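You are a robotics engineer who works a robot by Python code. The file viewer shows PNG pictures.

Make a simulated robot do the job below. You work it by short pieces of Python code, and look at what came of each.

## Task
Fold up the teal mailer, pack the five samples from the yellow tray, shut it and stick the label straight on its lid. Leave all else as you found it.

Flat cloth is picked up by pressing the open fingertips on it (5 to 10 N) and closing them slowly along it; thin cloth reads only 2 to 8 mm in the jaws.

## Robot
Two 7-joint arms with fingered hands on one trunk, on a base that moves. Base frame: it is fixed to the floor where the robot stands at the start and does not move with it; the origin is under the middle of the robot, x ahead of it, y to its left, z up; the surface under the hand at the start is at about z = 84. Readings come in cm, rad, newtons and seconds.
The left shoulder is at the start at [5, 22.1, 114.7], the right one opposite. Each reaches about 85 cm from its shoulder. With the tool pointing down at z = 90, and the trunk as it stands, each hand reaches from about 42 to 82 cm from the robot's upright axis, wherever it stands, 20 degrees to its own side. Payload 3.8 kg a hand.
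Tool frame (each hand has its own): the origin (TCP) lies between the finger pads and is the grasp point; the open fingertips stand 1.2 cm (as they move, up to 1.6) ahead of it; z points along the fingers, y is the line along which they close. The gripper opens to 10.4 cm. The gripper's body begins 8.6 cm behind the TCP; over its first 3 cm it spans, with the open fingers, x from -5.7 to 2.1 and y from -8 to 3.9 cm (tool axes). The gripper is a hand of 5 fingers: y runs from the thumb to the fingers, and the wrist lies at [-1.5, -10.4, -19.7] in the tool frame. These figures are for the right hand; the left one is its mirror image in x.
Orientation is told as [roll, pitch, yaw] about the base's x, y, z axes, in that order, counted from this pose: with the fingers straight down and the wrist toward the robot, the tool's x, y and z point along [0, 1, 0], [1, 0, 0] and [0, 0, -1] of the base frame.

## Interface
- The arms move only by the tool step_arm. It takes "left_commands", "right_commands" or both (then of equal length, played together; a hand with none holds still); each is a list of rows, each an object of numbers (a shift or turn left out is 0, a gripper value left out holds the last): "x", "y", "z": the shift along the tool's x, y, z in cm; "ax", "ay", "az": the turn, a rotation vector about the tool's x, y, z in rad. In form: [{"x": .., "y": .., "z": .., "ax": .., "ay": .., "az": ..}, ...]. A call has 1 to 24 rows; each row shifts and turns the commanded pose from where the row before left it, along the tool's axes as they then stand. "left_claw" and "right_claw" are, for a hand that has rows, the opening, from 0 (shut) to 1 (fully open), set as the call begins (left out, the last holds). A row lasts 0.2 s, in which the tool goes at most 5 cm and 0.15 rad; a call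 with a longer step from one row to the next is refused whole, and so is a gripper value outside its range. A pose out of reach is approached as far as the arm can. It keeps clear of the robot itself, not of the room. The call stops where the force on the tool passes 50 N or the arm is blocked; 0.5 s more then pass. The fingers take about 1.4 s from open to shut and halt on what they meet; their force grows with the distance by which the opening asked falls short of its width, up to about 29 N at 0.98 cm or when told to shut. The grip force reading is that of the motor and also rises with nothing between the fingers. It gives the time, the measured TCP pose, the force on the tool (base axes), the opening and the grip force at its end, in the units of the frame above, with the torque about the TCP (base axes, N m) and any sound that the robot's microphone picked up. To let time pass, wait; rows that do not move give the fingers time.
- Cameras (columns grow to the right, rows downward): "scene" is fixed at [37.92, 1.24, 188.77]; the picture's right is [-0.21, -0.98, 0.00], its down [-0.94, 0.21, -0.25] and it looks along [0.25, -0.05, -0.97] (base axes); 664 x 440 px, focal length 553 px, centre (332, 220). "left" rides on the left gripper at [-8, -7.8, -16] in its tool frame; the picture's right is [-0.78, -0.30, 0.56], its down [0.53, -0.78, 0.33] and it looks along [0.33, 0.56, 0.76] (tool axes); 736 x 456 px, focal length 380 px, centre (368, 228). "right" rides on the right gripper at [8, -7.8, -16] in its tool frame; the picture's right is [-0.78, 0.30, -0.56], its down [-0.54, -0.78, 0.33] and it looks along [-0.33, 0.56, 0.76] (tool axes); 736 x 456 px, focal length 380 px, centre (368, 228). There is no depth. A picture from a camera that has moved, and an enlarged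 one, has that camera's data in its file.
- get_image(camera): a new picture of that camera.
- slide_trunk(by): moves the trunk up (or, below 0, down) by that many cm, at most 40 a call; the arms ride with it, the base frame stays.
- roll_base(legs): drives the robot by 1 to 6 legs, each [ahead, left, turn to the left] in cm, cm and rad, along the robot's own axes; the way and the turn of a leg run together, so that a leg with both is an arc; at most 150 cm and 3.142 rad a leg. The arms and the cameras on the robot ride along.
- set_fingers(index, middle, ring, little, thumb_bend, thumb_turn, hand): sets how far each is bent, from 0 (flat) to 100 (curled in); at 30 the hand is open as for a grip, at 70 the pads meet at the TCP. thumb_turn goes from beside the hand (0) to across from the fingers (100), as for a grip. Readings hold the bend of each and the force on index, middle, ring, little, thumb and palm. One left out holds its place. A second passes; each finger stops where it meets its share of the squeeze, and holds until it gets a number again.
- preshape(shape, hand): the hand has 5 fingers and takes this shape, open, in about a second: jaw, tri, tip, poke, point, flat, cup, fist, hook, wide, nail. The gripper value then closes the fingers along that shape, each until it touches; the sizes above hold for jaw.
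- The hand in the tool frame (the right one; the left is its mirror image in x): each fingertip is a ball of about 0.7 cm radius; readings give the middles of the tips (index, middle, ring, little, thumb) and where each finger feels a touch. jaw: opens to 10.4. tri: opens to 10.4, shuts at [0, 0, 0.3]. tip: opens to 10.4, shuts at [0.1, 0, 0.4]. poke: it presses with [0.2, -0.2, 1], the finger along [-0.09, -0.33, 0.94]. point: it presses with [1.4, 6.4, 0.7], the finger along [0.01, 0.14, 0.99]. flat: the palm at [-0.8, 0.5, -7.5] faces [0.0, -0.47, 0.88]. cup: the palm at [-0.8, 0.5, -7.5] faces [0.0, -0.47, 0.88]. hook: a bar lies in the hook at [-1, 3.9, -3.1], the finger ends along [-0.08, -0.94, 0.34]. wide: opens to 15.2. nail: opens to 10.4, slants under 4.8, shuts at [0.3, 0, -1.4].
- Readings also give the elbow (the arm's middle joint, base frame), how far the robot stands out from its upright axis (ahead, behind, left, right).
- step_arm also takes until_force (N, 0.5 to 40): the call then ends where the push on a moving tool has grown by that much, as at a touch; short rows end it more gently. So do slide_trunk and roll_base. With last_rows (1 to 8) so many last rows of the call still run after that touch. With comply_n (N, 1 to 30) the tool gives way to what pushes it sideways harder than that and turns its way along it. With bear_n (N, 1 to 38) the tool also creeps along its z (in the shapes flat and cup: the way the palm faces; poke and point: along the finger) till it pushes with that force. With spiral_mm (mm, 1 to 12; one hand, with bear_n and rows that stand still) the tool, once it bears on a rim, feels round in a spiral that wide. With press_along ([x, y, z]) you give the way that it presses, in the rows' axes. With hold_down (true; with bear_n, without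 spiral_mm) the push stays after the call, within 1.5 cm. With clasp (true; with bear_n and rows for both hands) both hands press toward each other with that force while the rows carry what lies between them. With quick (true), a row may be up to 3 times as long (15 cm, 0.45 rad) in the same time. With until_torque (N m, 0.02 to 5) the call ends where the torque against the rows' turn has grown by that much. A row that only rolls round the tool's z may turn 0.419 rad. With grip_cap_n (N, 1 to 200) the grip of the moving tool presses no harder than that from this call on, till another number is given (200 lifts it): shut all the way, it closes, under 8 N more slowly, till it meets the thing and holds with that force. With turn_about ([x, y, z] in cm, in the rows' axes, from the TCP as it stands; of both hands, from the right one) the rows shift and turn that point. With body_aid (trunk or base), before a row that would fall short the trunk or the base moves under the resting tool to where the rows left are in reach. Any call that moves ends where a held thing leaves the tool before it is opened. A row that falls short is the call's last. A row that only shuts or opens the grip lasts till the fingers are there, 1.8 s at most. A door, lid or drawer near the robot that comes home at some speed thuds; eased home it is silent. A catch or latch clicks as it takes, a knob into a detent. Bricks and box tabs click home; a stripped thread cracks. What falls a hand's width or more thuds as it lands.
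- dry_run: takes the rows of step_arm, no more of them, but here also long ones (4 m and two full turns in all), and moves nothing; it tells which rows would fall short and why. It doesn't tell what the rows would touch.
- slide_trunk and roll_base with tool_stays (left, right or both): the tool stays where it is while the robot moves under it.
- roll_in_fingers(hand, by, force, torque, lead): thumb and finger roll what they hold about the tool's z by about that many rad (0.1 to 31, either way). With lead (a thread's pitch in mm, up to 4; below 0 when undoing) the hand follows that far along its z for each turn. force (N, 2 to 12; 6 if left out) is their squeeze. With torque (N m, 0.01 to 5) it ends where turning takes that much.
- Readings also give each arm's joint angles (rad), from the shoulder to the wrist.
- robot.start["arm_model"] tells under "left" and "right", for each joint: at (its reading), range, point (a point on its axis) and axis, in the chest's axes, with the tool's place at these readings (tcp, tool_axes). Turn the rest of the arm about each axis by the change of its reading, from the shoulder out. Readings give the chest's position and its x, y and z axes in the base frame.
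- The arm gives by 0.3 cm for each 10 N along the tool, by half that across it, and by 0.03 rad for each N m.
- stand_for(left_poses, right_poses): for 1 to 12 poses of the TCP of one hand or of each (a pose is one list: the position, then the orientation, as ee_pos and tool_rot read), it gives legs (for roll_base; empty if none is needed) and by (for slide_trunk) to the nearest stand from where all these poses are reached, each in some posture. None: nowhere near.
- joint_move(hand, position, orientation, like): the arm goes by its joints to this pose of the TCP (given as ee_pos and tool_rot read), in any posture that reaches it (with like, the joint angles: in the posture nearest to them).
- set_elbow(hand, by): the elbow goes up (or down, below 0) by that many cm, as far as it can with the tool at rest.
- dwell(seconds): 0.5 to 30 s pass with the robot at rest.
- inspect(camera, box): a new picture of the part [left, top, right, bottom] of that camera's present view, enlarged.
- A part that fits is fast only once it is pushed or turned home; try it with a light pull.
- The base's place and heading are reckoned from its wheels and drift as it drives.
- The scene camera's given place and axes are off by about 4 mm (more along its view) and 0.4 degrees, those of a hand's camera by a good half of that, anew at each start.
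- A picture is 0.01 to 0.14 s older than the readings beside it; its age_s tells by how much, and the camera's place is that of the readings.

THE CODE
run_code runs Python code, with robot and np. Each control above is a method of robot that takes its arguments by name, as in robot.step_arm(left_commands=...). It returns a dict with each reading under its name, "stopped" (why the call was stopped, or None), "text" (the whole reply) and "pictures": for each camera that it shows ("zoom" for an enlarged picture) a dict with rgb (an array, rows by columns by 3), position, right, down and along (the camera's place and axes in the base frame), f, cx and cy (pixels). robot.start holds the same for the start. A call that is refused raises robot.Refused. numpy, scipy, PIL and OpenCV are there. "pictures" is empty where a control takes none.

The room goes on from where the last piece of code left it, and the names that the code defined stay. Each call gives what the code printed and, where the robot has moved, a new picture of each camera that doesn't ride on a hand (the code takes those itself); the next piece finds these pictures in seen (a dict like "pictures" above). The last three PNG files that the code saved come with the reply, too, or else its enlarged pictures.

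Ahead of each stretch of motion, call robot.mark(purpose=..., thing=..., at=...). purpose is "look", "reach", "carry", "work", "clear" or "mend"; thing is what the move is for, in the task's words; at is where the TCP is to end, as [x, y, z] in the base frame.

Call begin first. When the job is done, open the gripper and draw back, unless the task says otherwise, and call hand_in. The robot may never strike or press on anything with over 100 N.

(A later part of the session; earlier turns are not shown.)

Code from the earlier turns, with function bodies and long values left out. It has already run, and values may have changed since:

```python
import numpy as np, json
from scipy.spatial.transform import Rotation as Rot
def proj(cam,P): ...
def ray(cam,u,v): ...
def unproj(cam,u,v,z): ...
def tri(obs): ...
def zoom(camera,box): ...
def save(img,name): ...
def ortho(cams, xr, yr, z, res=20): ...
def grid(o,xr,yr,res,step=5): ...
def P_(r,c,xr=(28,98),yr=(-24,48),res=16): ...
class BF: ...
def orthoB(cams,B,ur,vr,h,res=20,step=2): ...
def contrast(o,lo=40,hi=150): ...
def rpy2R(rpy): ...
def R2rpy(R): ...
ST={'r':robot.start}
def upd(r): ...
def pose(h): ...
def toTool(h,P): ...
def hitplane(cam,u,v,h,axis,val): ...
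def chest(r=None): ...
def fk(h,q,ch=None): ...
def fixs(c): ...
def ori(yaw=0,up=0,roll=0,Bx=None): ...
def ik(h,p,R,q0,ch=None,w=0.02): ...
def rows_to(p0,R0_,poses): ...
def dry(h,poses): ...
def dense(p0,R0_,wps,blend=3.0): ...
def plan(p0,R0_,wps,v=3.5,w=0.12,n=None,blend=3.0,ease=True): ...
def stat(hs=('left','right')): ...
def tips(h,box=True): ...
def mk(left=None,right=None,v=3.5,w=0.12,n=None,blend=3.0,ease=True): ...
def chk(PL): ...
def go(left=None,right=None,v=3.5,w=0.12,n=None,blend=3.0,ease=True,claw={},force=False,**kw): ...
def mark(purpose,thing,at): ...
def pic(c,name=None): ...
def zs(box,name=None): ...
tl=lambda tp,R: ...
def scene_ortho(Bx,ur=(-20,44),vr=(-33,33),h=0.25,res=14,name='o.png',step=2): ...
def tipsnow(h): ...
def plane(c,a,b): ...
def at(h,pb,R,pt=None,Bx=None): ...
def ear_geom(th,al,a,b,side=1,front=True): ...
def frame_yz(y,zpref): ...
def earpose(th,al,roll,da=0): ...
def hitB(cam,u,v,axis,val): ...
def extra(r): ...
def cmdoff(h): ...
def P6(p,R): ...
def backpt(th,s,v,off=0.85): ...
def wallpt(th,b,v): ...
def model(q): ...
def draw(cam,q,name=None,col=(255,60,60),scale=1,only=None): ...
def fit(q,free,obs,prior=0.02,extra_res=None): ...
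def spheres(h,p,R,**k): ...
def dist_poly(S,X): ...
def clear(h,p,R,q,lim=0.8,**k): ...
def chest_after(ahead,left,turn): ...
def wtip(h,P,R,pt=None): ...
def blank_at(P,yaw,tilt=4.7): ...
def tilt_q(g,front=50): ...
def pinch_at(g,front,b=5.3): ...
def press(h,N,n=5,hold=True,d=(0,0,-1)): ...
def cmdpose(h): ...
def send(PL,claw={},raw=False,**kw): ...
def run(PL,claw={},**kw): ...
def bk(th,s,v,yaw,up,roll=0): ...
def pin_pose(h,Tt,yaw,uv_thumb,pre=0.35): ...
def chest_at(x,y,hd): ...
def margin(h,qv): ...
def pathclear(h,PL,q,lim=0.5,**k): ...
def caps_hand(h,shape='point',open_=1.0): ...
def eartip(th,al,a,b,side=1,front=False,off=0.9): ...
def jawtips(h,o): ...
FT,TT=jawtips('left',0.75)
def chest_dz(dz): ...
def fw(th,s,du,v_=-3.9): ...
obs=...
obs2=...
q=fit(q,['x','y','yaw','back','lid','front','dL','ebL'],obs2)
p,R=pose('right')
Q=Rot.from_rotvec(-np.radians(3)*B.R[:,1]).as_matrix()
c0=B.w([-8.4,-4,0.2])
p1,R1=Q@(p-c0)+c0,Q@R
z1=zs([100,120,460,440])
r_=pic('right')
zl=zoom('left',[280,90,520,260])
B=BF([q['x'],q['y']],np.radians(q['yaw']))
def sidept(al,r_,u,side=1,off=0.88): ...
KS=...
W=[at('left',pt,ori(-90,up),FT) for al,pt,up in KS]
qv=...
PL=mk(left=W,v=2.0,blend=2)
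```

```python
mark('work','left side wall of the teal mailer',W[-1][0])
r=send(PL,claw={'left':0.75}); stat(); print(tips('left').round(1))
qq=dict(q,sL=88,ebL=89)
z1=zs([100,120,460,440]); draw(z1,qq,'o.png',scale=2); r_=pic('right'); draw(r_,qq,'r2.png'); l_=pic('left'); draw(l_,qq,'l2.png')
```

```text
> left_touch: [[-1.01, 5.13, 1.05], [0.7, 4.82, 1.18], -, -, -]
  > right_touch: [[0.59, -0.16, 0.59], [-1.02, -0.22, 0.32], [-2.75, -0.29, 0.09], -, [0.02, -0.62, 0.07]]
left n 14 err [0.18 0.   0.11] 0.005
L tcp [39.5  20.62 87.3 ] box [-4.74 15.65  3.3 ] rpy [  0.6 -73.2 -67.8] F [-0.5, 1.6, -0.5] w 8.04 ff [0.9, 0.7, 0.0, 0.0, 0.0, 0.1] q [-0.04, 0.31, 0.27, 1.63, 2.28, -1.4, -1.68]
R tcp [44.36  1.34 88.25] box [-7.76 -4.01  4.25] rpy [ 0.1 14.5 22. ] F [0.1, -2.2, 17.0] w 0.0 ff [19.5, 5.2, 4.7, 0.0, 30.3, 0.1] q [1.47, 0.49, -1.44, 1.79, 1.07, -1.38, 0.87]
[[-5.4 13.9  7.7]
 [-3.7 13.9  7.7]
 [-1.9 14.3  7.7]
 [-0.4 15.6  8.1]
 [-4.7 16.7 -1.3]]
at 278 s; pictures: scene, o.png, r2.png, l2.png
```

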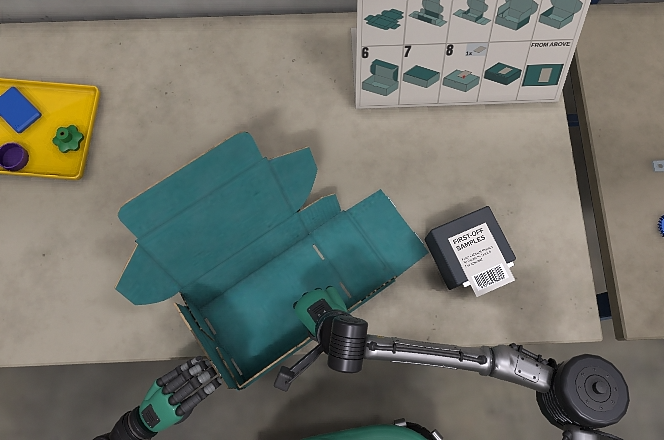

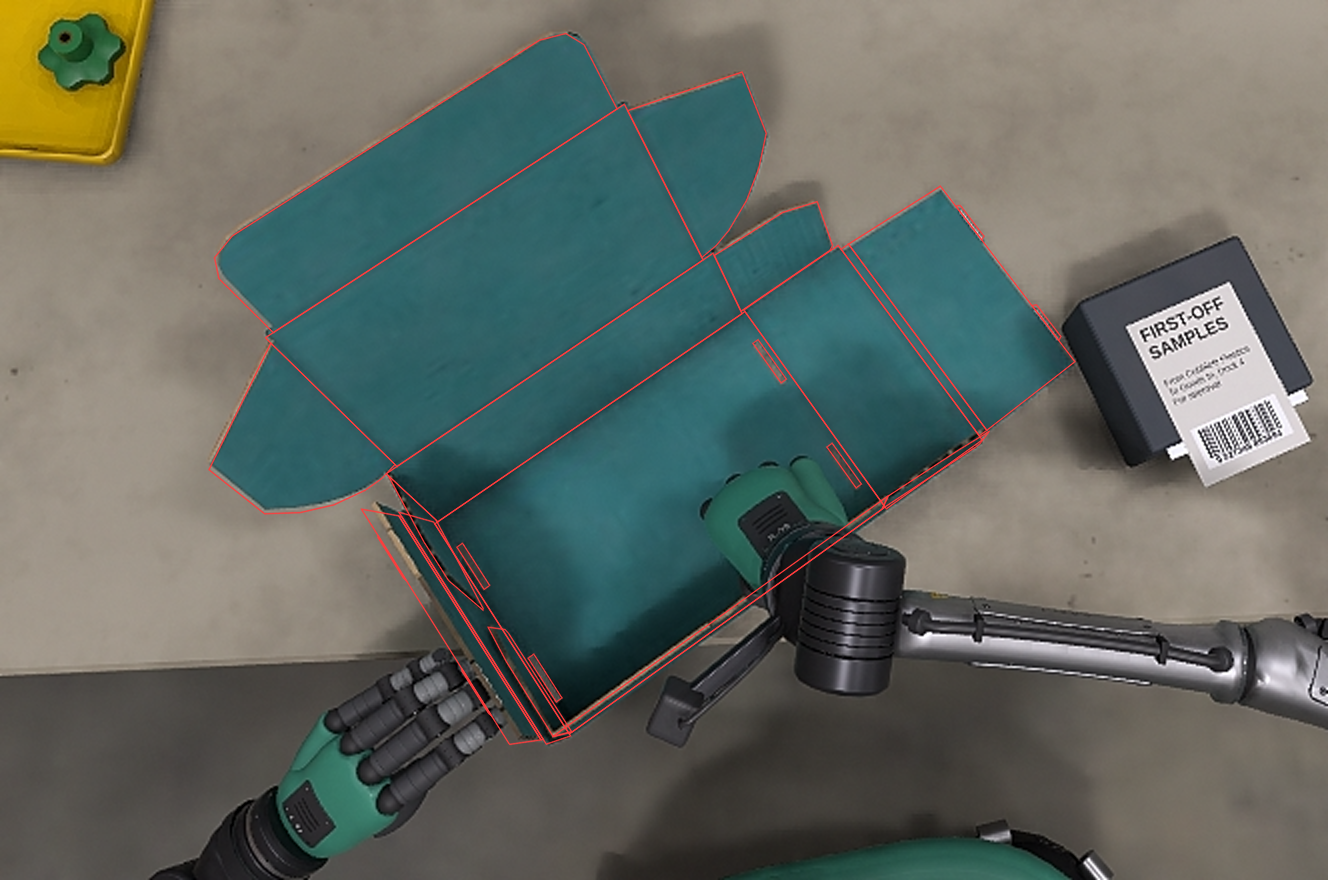

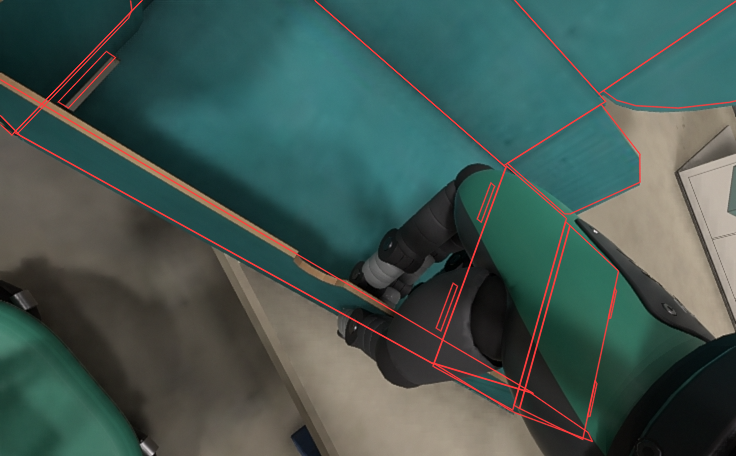

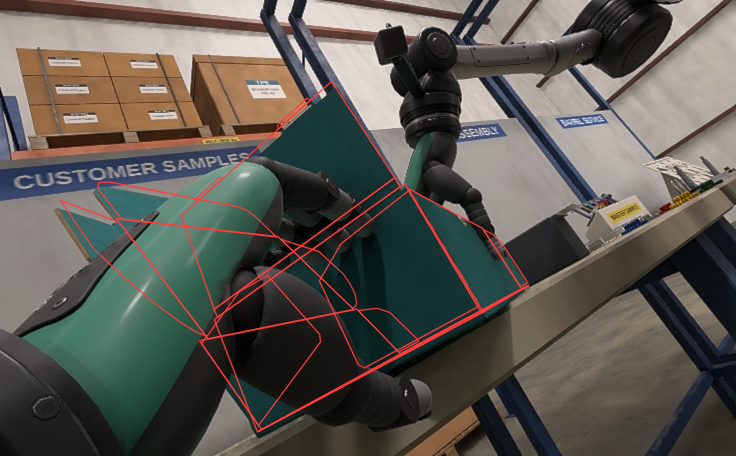

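```python
zl=zoom('left',[370,160,530,330]); save(zl['rgb'],'l2.png')
za=zs([190,280,270,400],'za.png')
```

```text
at 278 s; pictures: l2.png, za.png
```

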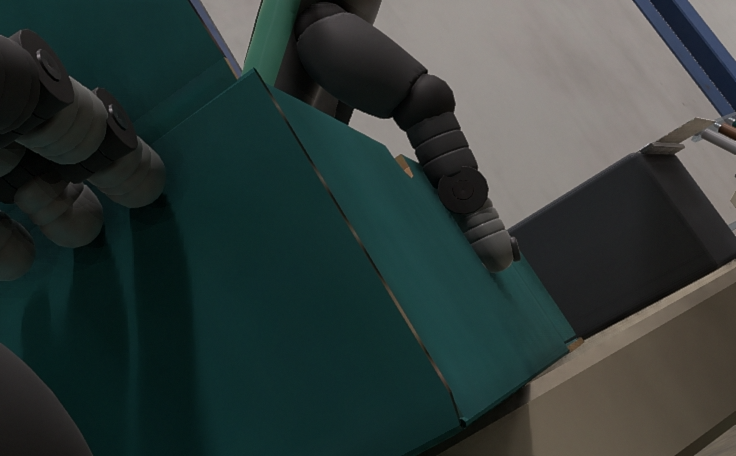

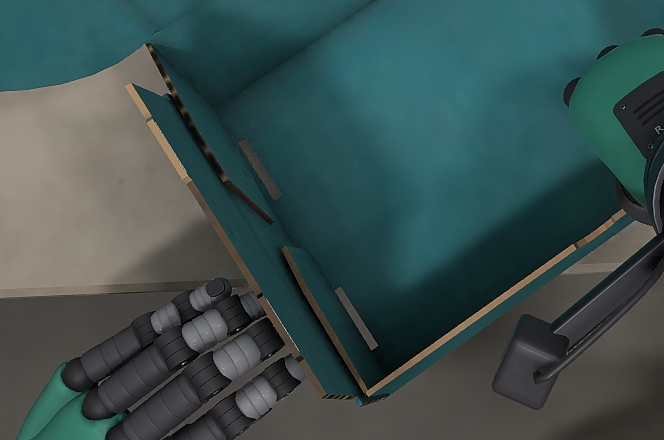

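```python
p,R=pose('right'); Q=Rot.from_rotvec(-np.radians(2.5)*B.R[:,1]).as_matrix(); p1,R1=p+B.R@[-0.33,0,0],Q@R
mark('work','hold the teal mailer down by its front wall',p1)
r=send({'right':[(p1,R1)]*4},bear_n=18,hold_down=True,press_along=[float(x) for x in R.T@[0,0,-1.]]); stat(['right'])
KS=[(0,[-3.7,13.95,11.0],73),(8,[-3.6,13.2,12.7],74),(30,[-3.5,11.4,12.7],74),(60,[-3.3,9.3,11.4],60),(86,[-3.1,8.2,9.7],52)]
W=[at('left',pt,ori(-90,up),FT) for al,pt,up in KS]
qv=ST['r']['left_joint angles']
for (ph,*_),(p_,R_) in zip(KS,W):
    qv,e=ik('left',p_,R_,qv); print(ph,B.b(p_+R_@TT).round(1),clear('left',p_,R_,dict(q,sL=90,ebL=90,s1L=ph/2,s2L=ph/2),0.4,shape='jaw',open_=0.75),round(e,2),round(margin('left',qv),2))
PL=mk(left=W,v=1.3,blend=1.5); print(len(PL['left']),chk(PL))
zl=zoom('left',[370,160,530,330]); save(zl['rgb'],'l2.png')
```

```text
> left_mean force: [-0.47, 1.59, 0.14]
  > left_touch: [[-0.97, 5.14, 1.09], -, -, -, -]
  > right_mean force: [1.08, -0.65, 18.17]
  > right_touch: [[0.62, -0.18, 0.49], [-1.05, -0.17, 0.28], [-2.68, -0.36, 0.04], -, [-0.04, -0.61, 0.09]]
right n 4 err [-0.03 -0.09  0.09] 0.005
R tcp [44.03  1.12 88.34] box [-8.15 -4.08  4.34] rpy [ 0.1 12.  22.3] F [0.1, -0.8, 19.6] w 0.0 ff [21.3, 5.7, 4.8, 0.0, 30.6, 0.0] q [1.46, 0.52, -1.44, 1.84, 1.02, -1.35, 0.9]
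0 [-4.8 16.8  2.2] {'finger-inL': 0.2} 0.0 0.58
8 [-4.7 15.9  3.9] {'finger-inL': 0.0} 0.0 0.58
30 [-4.6 14.1  3.9] {'finger-inL': -0.1} 0.0 0.61
60 [-4.4 14.1  3.5] {'thumb-sL': 0.4, 'finger-inL': -0.4} 0.0 0.62
86 [-4.2 14.   2.5] {'thumb-sL': 0.3, 'finger-inL': -0.3} 0.0 0.59
10 True
at 279 s; pictures: scene, l2.png
```

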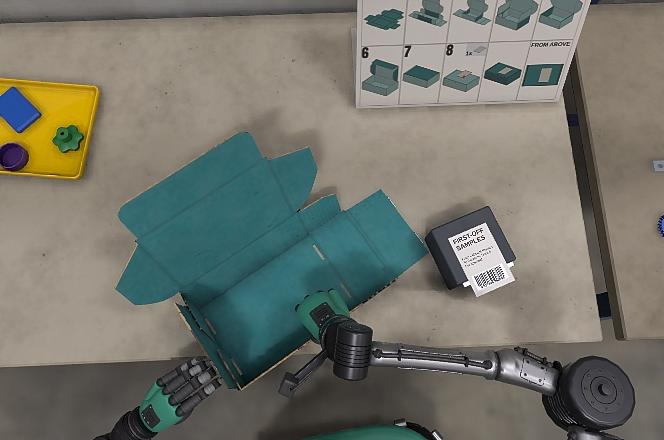

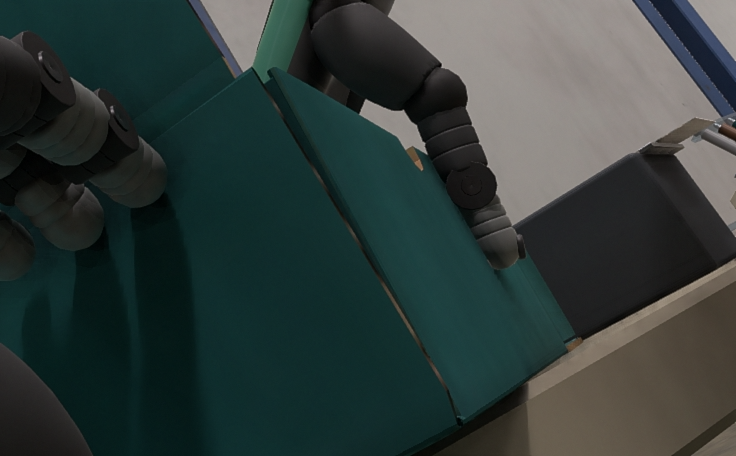

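```python
q['front']=86
mark('work','left inner wall of the teal mailer',W[-1][0])
r=send(PL); stat(); print(tips('left').round(1))
qq=dict(q,sL=90,ebL=90,s1L=43,s2L=43)
z1=zs([150,240,330,420]); draw(z1,qq,'o.png',scale=2); r_=pic('right'); draw(r_,qq,'r2.png'); l_=pic('left'); draw(l_,qq,'l2.png',scale=2)
```

```text
> left_touch: [[-0.58, 4.54, 0.77], [1.07, 4.7, 1.03], -, -, -]
  > right_touch: [[0.59, -0.16, 0.54], [-1.17, -0.2, 0.43], [-2.67, -0.24, 0.06], -, [0.04, -0.56, 0.07]]
left n 10 err [-0.06  0.22  0.42] 0.006
L tcp [41.61 17.09 90.74] box [-4.17 11.57  6.74] rpy [  0.  -52.3 -67. ] F [-3.4, 2.8, 6.4] w 8.09 ff [3.9, 2.8, 0.0, 0.0, 0.0, 0.1] q [-0.02, 0.52, 0.15, 1.93, 1.98, -1.09, -1.3]
R tcp [44.01  1.11 88.34] box [-8.17 -4.08  4.34] rpy [-0.1 12.  22.3] F [1.6, -0.9, 17.0] w 0.0 ff [21.6, 5.7, 4.9, 0.0, 30.4, 0.0] q [1.46, 0.52, -1.44, 1.84, 1.02, -1.35, 0.9]
[[-4.8  8.4 10.3]
 [-3.1  8.4 10.4]
 [-1.3  8.7 10.4]
 [ 0.1  9.8 11.2]
 [-4.1 14.2  2.9]]
at 282 s; pictures: scene, o.png, r2.png, l2.png
```

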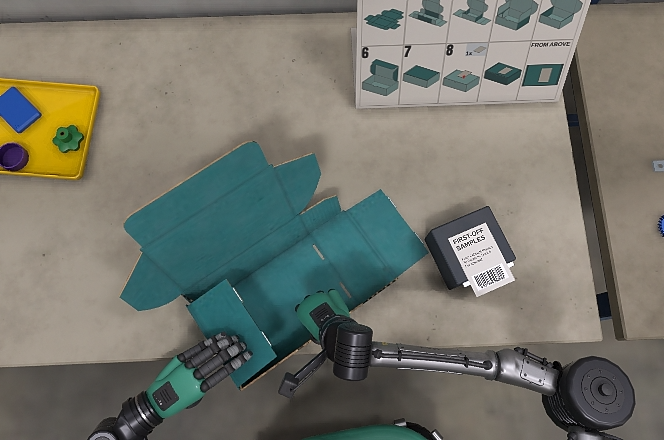

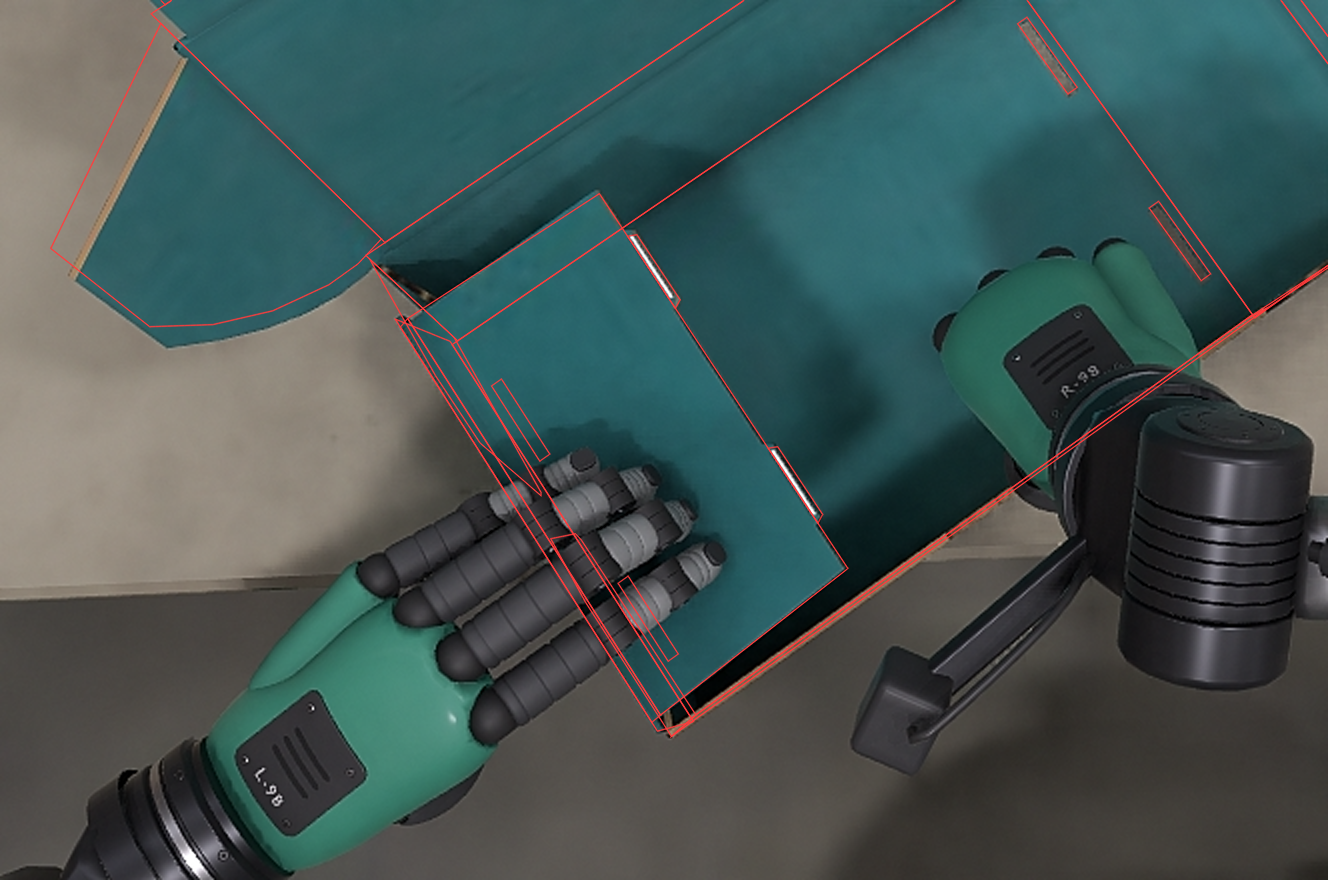

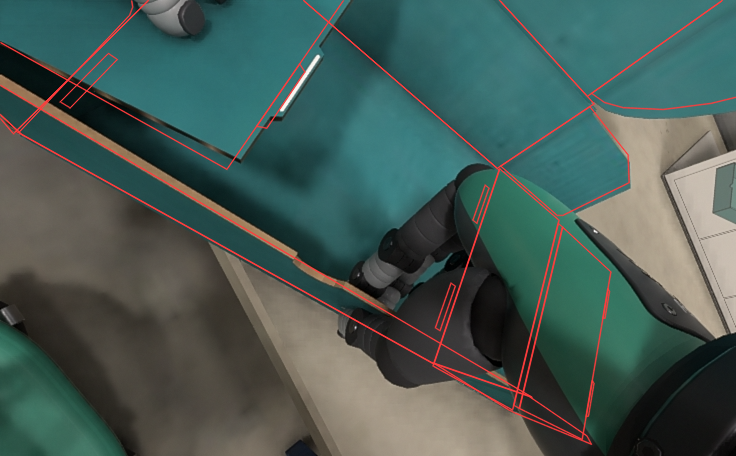

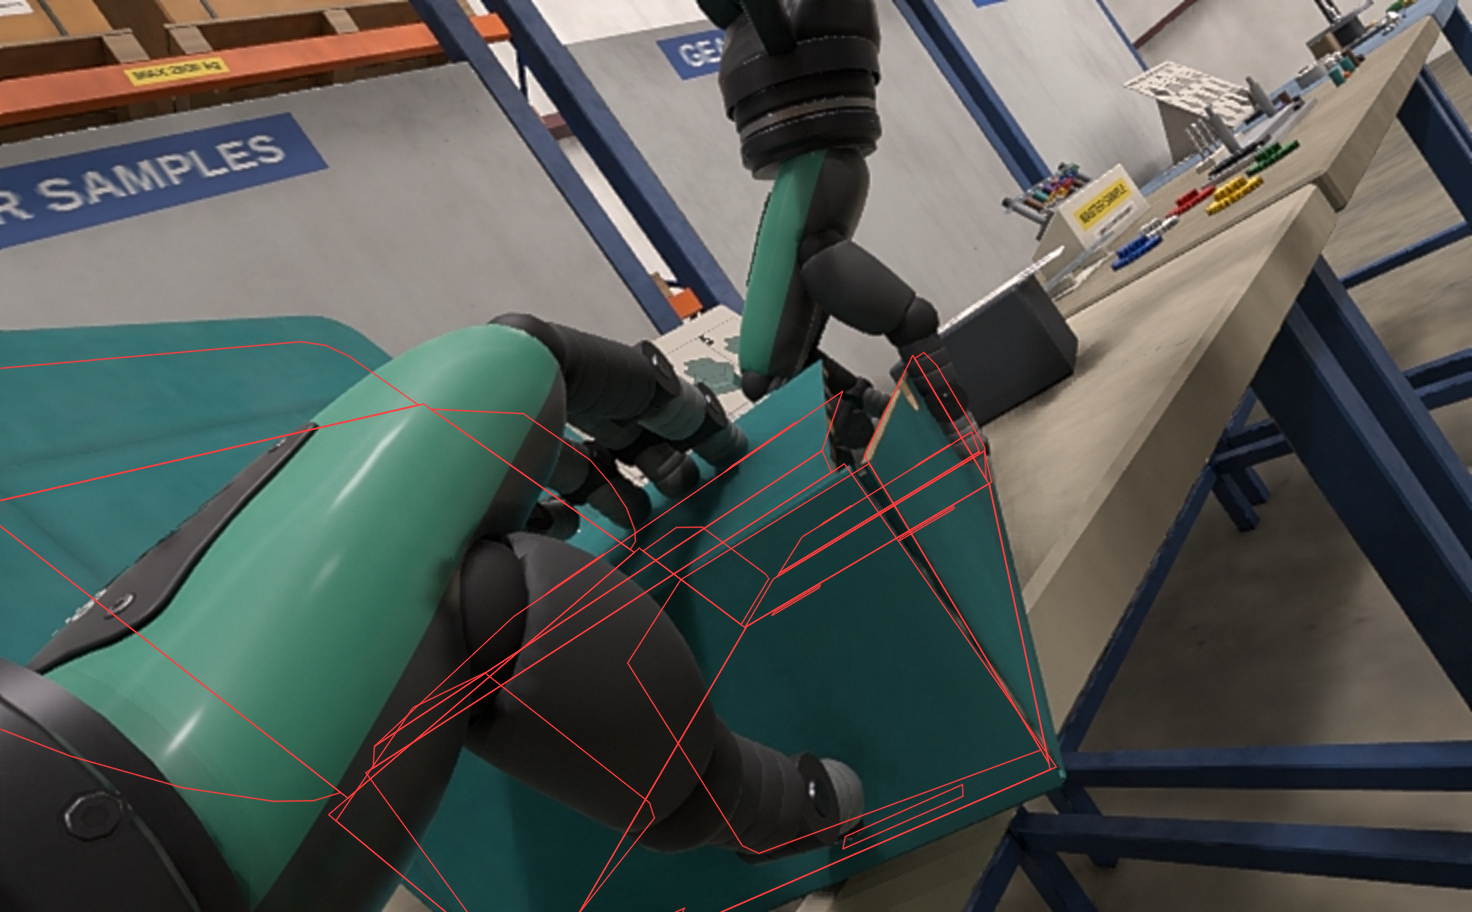

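```python
za=zs([170,270,250,330],'za.png')
z1=zs([100,120,460,440]); qq=dict(q,sL=90,ebL=115,s1L=40,s2L=38,back=75); draw(z1,qq,'o.png',scale=2)
draw(za,qq,'za2.png',only=['ebL','back','inL','sL'],scale=2)
```

```text
at 282 s; pictures: za.png, o.png, za2.png
```

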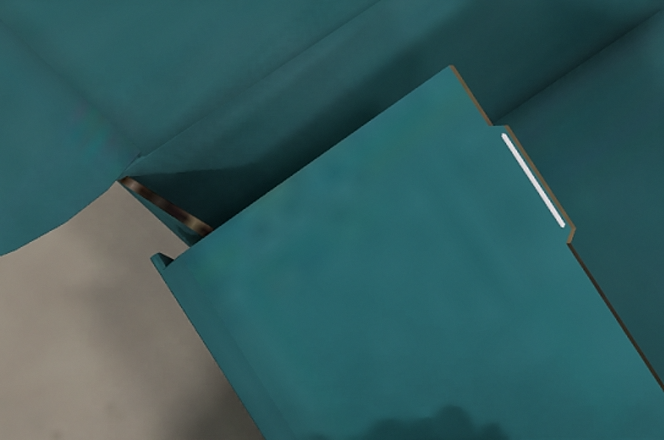

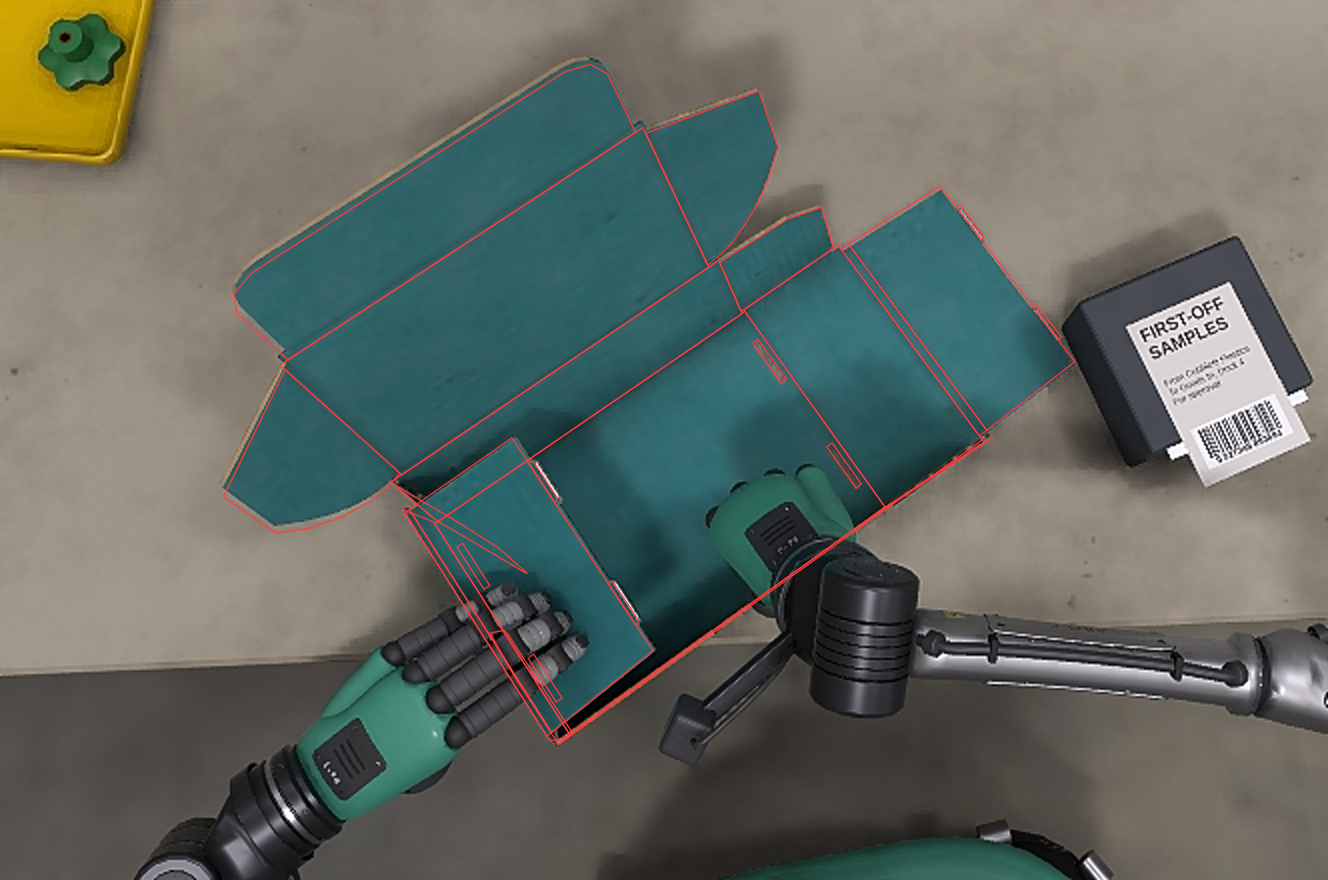

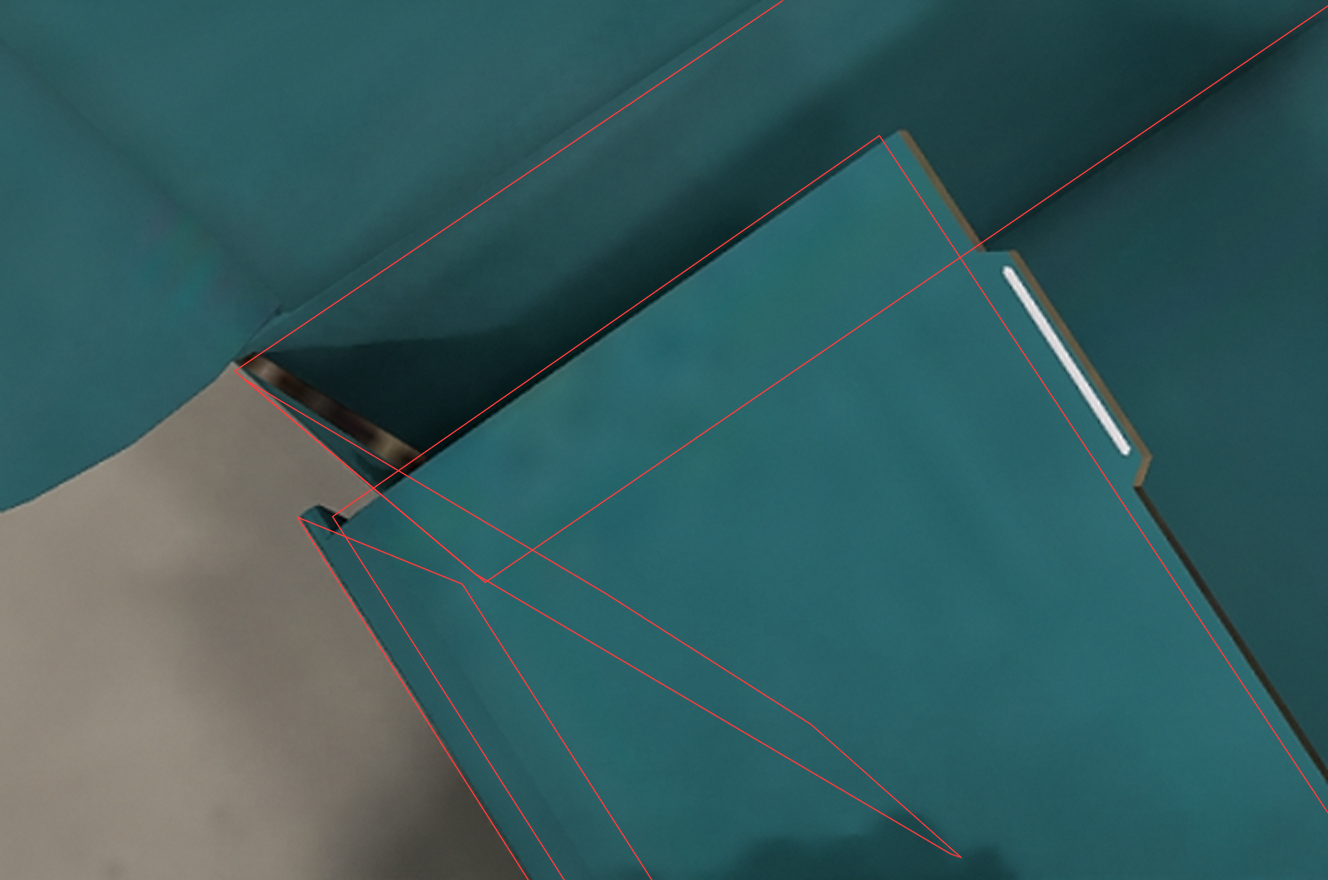

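```python
def pinch_pose(h,Fvh,Tvh,u,yaw=None):
    s=1 if h=='left' else -1
    d=np.array([abs(Tvh[0])-abs(Fvh[0]),Fvh[1]-Tvh[1]]); L=np.linalg.norm(d); o=float(np.clip((L-1.52)/10.29,0,1))
    up=np.degrees(np.arctan2(d[1],d[0]))+np.degrees(np.arctan2(0.18,max(L,3)))
    R=ori(-90*s if yaw is None else yaw,up); F_,T_=jawtips(h,o)
    return at(h,[u,s*abs(Tvh[0]),Tvh[1]],R,T_),o,up
(pA,RA),o,up=pinch_pose('left',(8.3,8.2),(14.0,2.9),-3.8); print(B.b(pA),o,up)
print(clear('left',pA,RA,dict(q,sL=90,ebL=90,s1L=50,s2L=50),0.4,shape='jaw',open_=o))
PL=mk(left=[(pA,RA)],v=0.4,w=0.035); print(len(PL['left']))
r=run(PL,claw={'left':o},until_force=9); stat(); print(tips('left').round(1))
za=zs([170,270,250,330]); qq=dict(q,sL=90,ebL=115,s1L=45,s2L=45,back=80); draw(za,qq,'za2.png',only=['ebL','back','inL','sL'],scale=2); l_=pic('left','l2.png'); r_=pic('right'); draw(r_,qq,'r2.png')
```

```text
[-3.8        11.34776849  5.79008238] 0.6086798337138988 44.24224319125991
{'thumb-sL': 0.3, 'finger-inL': -0.8}
6
  > left_touch: [[-0.72, 4.47, 0.64], [1.02, 4.83, 0.97], [2.63, 4.09, 0.35], -, -]
  > right_touch: [[0.6, -0.18, 0.49], [-1.07, -0.15, 0.4], [-2.77, -0.18, 0.11], -, [0.03, -0.55, 0.11]]
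left n 6 err [-0.25 -0.1   0.6 ] 0.027
L tcp [41.78 16.92 90.39] box [-4.07 11.35  6.39] rpy [  0.3 -45.7 -67.6] F [-5.4, 3.0, 11.5] w 7.14 ff [5.9, 4.7, 1.6, 0.0, 0.0, 0.1] q [0.02, 0.6, 0.12, 1.96, 1.9, -1.07, -1.2]
R tcp [43.99  1.1  88.34] box [-8.19 -4.08  4.34] rpy [-0.1 11.9 22.2] F [2.7, -1.2, 18.0] w 0.0 ff [22.3, 6.1, 5.1, 0.1, 30.3, 0.0] q [1.46, 0.52, -1.44, 1.84, 1.02, -1.35, 0.9]
[[-4.8  7.6  9.6]
 [-3.1  7.7  9.7]
 [-1.5  8.3  9.5]
 [ 0.1  9.4 10.1]
 [-4.1 13.7  3.5]]
at 284 s; pictures: scene, za2.png, l2.png, r2.png
```

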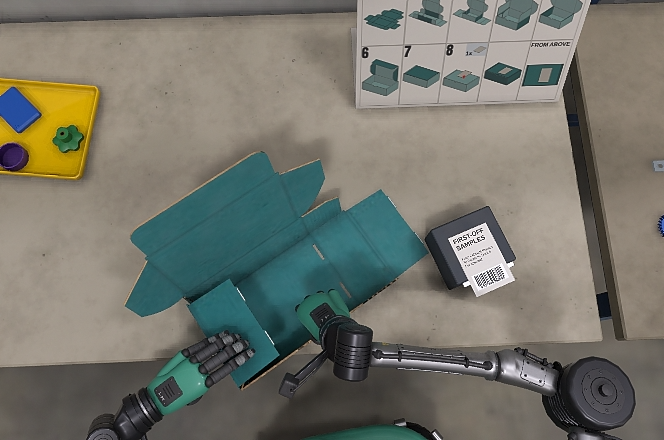

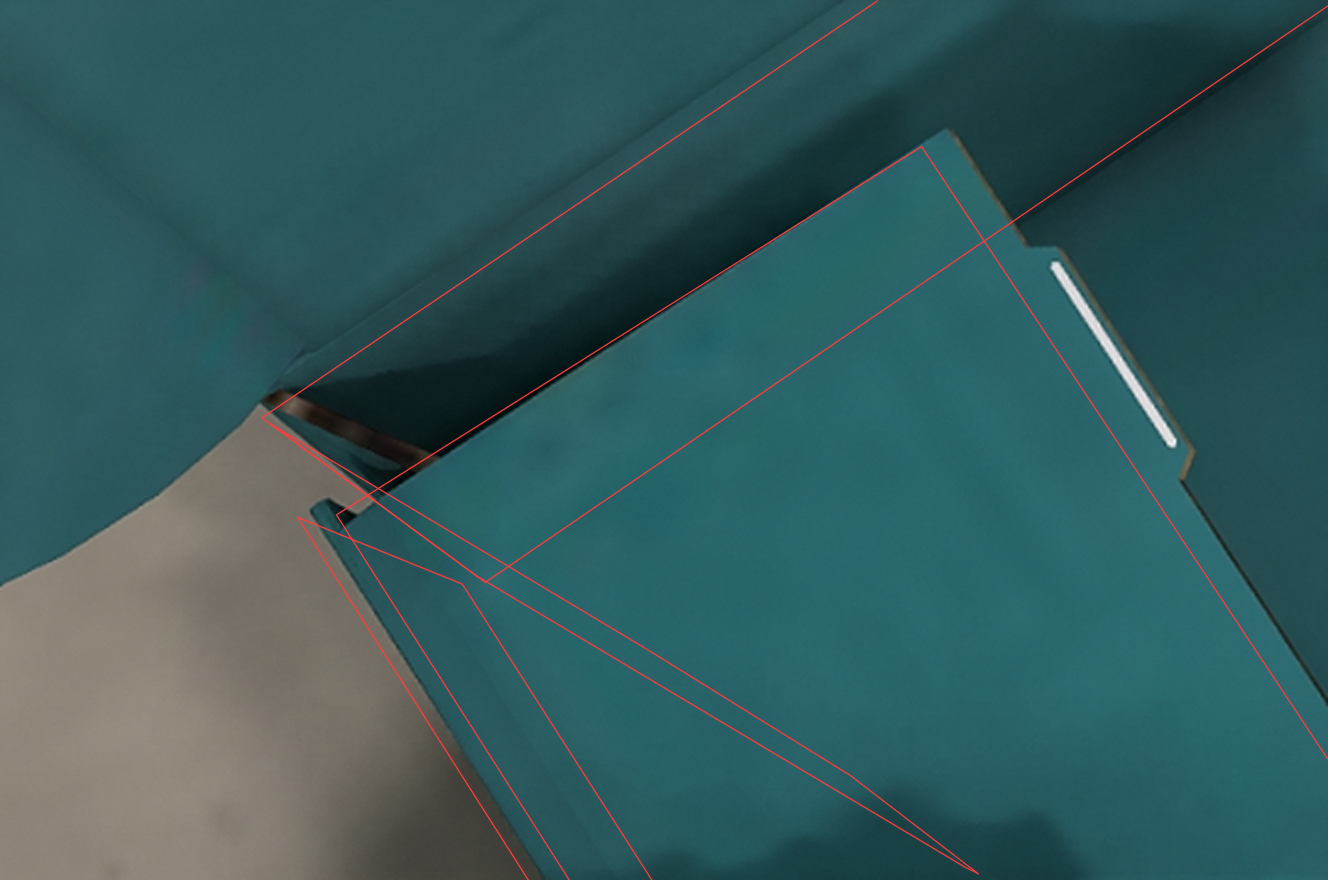

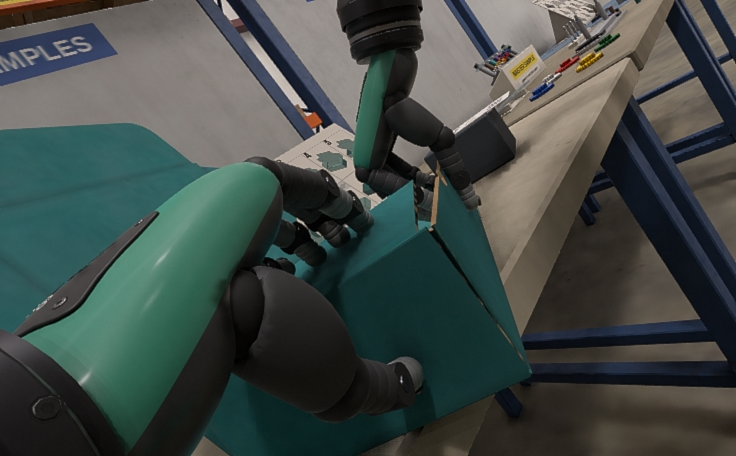

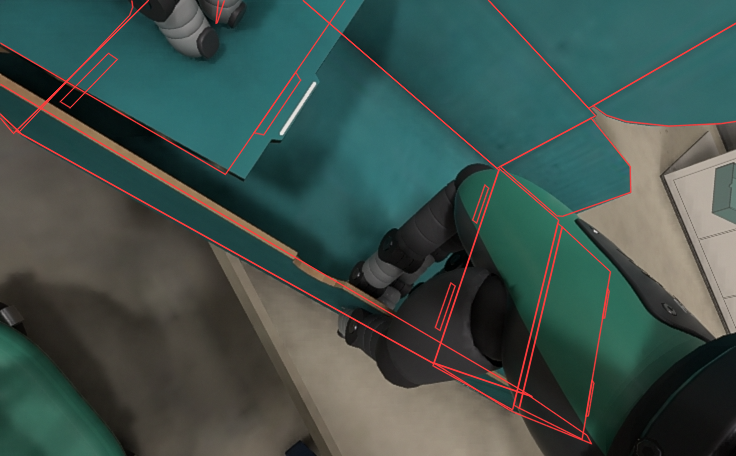

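```python
o=0.61; F_,T_=jawtips('left',o); Ld=np.linalg.norm((F_-T_)[1:])
def thumb_fixed(Fvh,u,tv=13.95):
    dv=tv-Fvh[0]; return pinch_pose('left',Fvh,(tv,Fvh[1]-np.sqrt(Ld**2-dv**2)),u)[0]
K=[(8.6,10.7),(9.6,11.9),(10.0,12.2),(10.0,12.2),(10.0,12.2),(9.3,11.4),(8.5,10.3),(8.1,9.2),(8.0,8.3),(8.0,7.6),(8.0,7.2)]
rows=[thumb_fixed(f,-4.0) for f in K]
print(chk({'left':rows}))
mark('mend','back-left ear under the inner wall',rows[-1][0])
r=send({'left':rows}); stat(); print(tips('left').round(1))
za=zs([170,270,250,330]); qq=dict(q,sL=90,ebL=90,s1L=55,s2L=55,back=86); draw(za,qq,'za2.png',only=['ebL','back','inL','sL'],scale=2); l_=pic('left','l2.png'); r_=pic('right'); draw(r_,qq,'r2.png')
```

```text
True
Traceback (most recent call last):
  File "code133", line 9, in <module>
    r=send({'left':rows}); stat(); print(tips('left').round(1))
  File "code66", line 16, in send
    r=upd(robot.step_arm(**a,**kw)); extra(r)
          ~~~~~~~~~~~~~~^^^^^^^^^^
Refused: row 2 steps farther than a row can; nothing moved
at 286 s; pictures: scene
```

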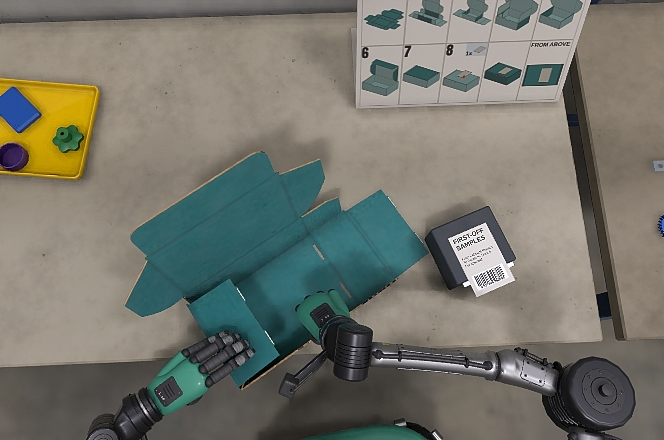

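```python
K=[(8.6,10.7,48),(9.6,11.9,54),(10.0,12.2,58),(10.0,12.2,58),(10.0,12.2,58),(9.3,11.4,54),(8.5,10.3,47),(8.1,9.2,43),(8.0,8.3,42),(8.0,7.6,42),(8.0,7.2,42)]
rows=[at('left',[-2.9,v_,h_],ori(-90,up),F_) for v_,h_,up in K]
print([B.b(p_+R_@T_).round(1).tolist() for p_,R_ in rows])
r=send({'left':rows}); stat(); print(tips('left').round(1))
za=zs([170,270,250,330]); qq=dict(q,sL=90,ebL=90,s1L=55,s2L=55,back=86); draw(za,qq,'za2.png',only=['ebL','back','inL','sL'],scale=2); l_=pic('left','l2.png'); r_=pic('right'); draw(r_,qq,'r2.png')
```

```text
[[-4.0, 14.0, 5.0], [-4.0, 14.3, 5.7], [-4.0, 14.3, 5.7], [-4.0, 14.3, 5.7], [-4.0, 14.3, 5.7], [-4.0, 14.0, 5.2], [-4.0, 13.9, 4.7], [-4.0, 13.9, 4.0], [-4.0, 13.9, 3.2], [-4.0, 13.9, 2.5], [-4.0, 13.9, 2.1]]
  > left_touch: [[-0.64, 3.49, 0.54], [1.09, 3.47, 0.59], -, -, -]
  > right_touch: [[0.68, -0.15, 0.48], [-1.11, -0.2, 0.42], [-2.75, -0.31, 0.08], -, [0.06, -0.54, 0.2]]
left n 11 err [ 0.    0.18 -0.14] 0.002
L tcp [41.93 16.94 88.77] box [-3.93 11.31  4.77] rpy [ -0.1 -41.9 -67. ] F [-0.2, 0.7, 5.3] w 6.6 ff [2.2, 2.5, 0.0, 0.0, 0.1, 0.0] q [0.01, 0.64, 0.08, 1.96, 1.86, -1.04, -1.17]
R tcp [44.01  1.11 88.32] box [-8.17 -4.08  4.32] rpy [ 0.1 12.  22.3] F [0.7, 0.0, 17.7] w 0.0 ff [21.8, 6.0, 4.8, 0.0, 30.5, 0.1] q [1.46, 0.52, -1.44, 1.84, 1.02, -1.35, 0.9]
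[[-4.5  8.1  7.1]
 [-2.9  8.1  7.1]
 [-1.2  8.4  7.4]
 [ 0.2  8.9  8.5]
 [-3.9 14.   2. ]]
at 291 s; pictures: scene, za2.png, l2.png, r2.png
```

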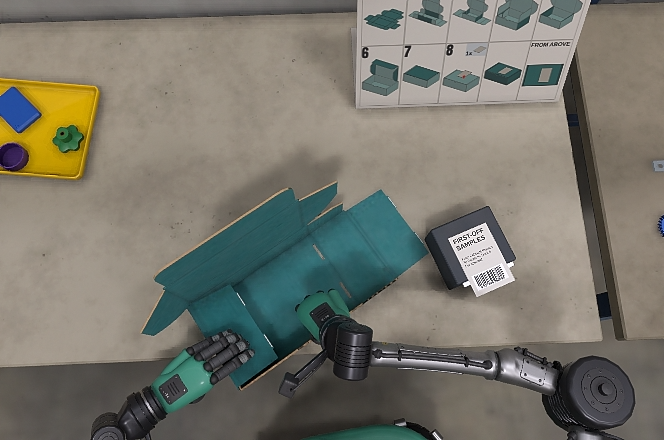

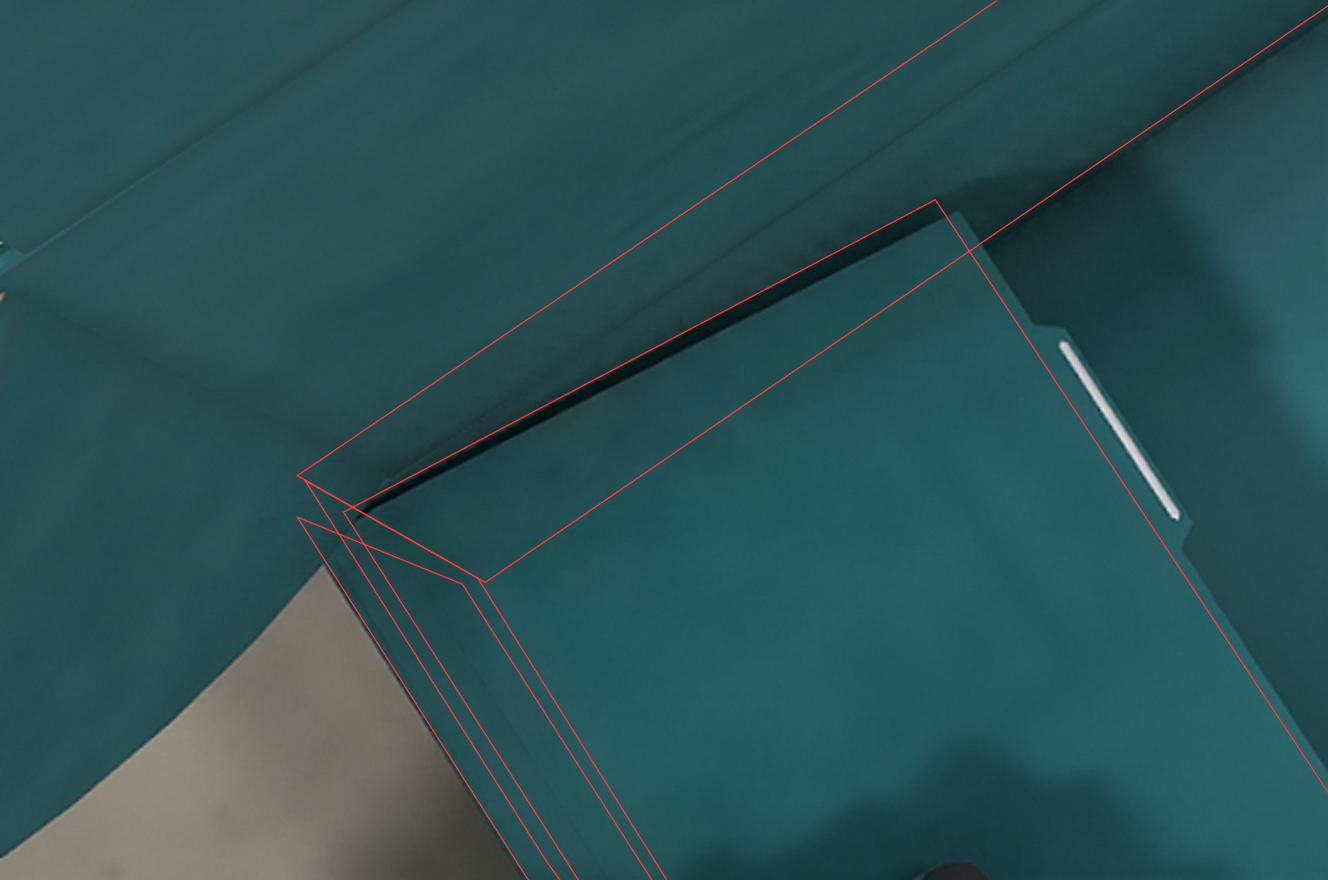

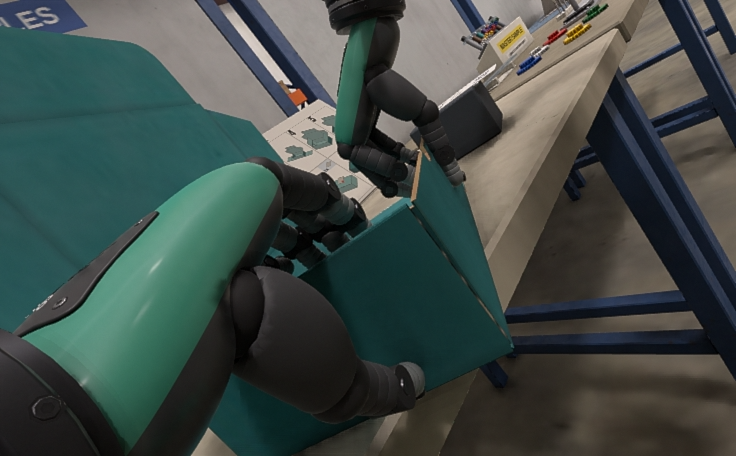

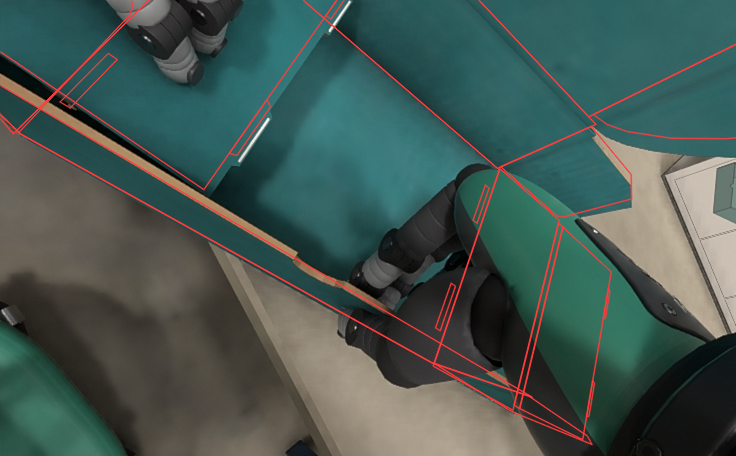

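```python
mark('work','left inner wall of the teal mailer',B.w([-3.9,12.5,4]))
for Fv,Tv,n_ in (((8.8,5.5),(14.1,3.0),3),((10.1,4.4),(14.05,3.6),3)):
    (pA,RA),o,up=pinch_pose('left',Fv,Tv,-3.7); print(round(o,2),round(up),clear('left',pA,RA,dict(q,sL=90,ebL=90,back=90,s1L=75,s2L=75),0.3,shape='jaw',open_=o))
    r=go(left=[(pA,RA)],n=n_,ease=False,claw={'left':o}); stat(['left']); print(tips('left')[[0,1,4]].round(1))
    if r['stopped']: break
q.update(back=90,lid=0,ebL=90,efL=90,sL=90,s1L=80,s2L=80)
za=zs([170,280,290,400]); draw(za,q,'za2.png',only=['back','inL','sL','slotfL','slotbL','front'],scale=2); l_=pic('left','l2.png'); r_=pic('right'); draw(r_,q,'r2.png')
```

```text
0.42 27 {}
  > left_touch: [[-0.65, 1.44, 0.26], -, -, -, [-0.04, -1.21, 0.31]]
  > right_touch: [[0.67, -0.2, 0.47], [-1.0, -0.19, 0.33], [-2.68, -0.31, 0.16], -, [-0.03, -0.68, 0.11]]
left n 3 err [-0.05  0.32 -0.39] 0.01
L tcp [41.99 17.58 88.15] box [-3.62 11.88  4.15] rpy [ -0.2 -26.5 -67.1] F [-2.1, 4.6, -0.3] w 3.31 ff [3.4, 0.1, 0.1, 0.0, 9.1, 0.0] q [0.13, 0.8, -0.04, 2.02, 1.65, -1.05, -0.89]
[[-4.3 10.1  4.7]
 [-2.5  9.9  4.9]
 [-3.6 13.4  3.3]]
0.24 14 {'finger-inL': -0.9}
  > left_touch: [[-0.6, 1.37, 0.46], [1.06, 1.41, 0.45], -, [4.21, 1.32, -1.15], [0.0, -1.09, 0.46]]
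  > right_touch: [[0.57, -0.16, 0.45], [-0.97, -0.2, 0.41], [-2.67, -0.28, 0.16], -, [-0.03, -0.62, 0.09]]
left n 3 err [-0.09 -0.23  0.33] 0.015
L tcp [41.74 17.54 88.64] box [-3.87 11.94  4.64] rpy [  0.2 -14.8 -66.9] F [1.9, -1.6, 1.4] w 2.58 ff [1.6, 0.9, 0.1, 0.7, 0.3, 0.1] q [0.29, 0.89, -0.17, 2.07, 1.49, -1.14, -0.65]
[[-4.5  9.9  4.8]
 [-2.7  9.9  4.8]
 [-3.8 13.7  3.9]]
at 294 s; pictures: scene, za2.png, l2.png, r2.png
```

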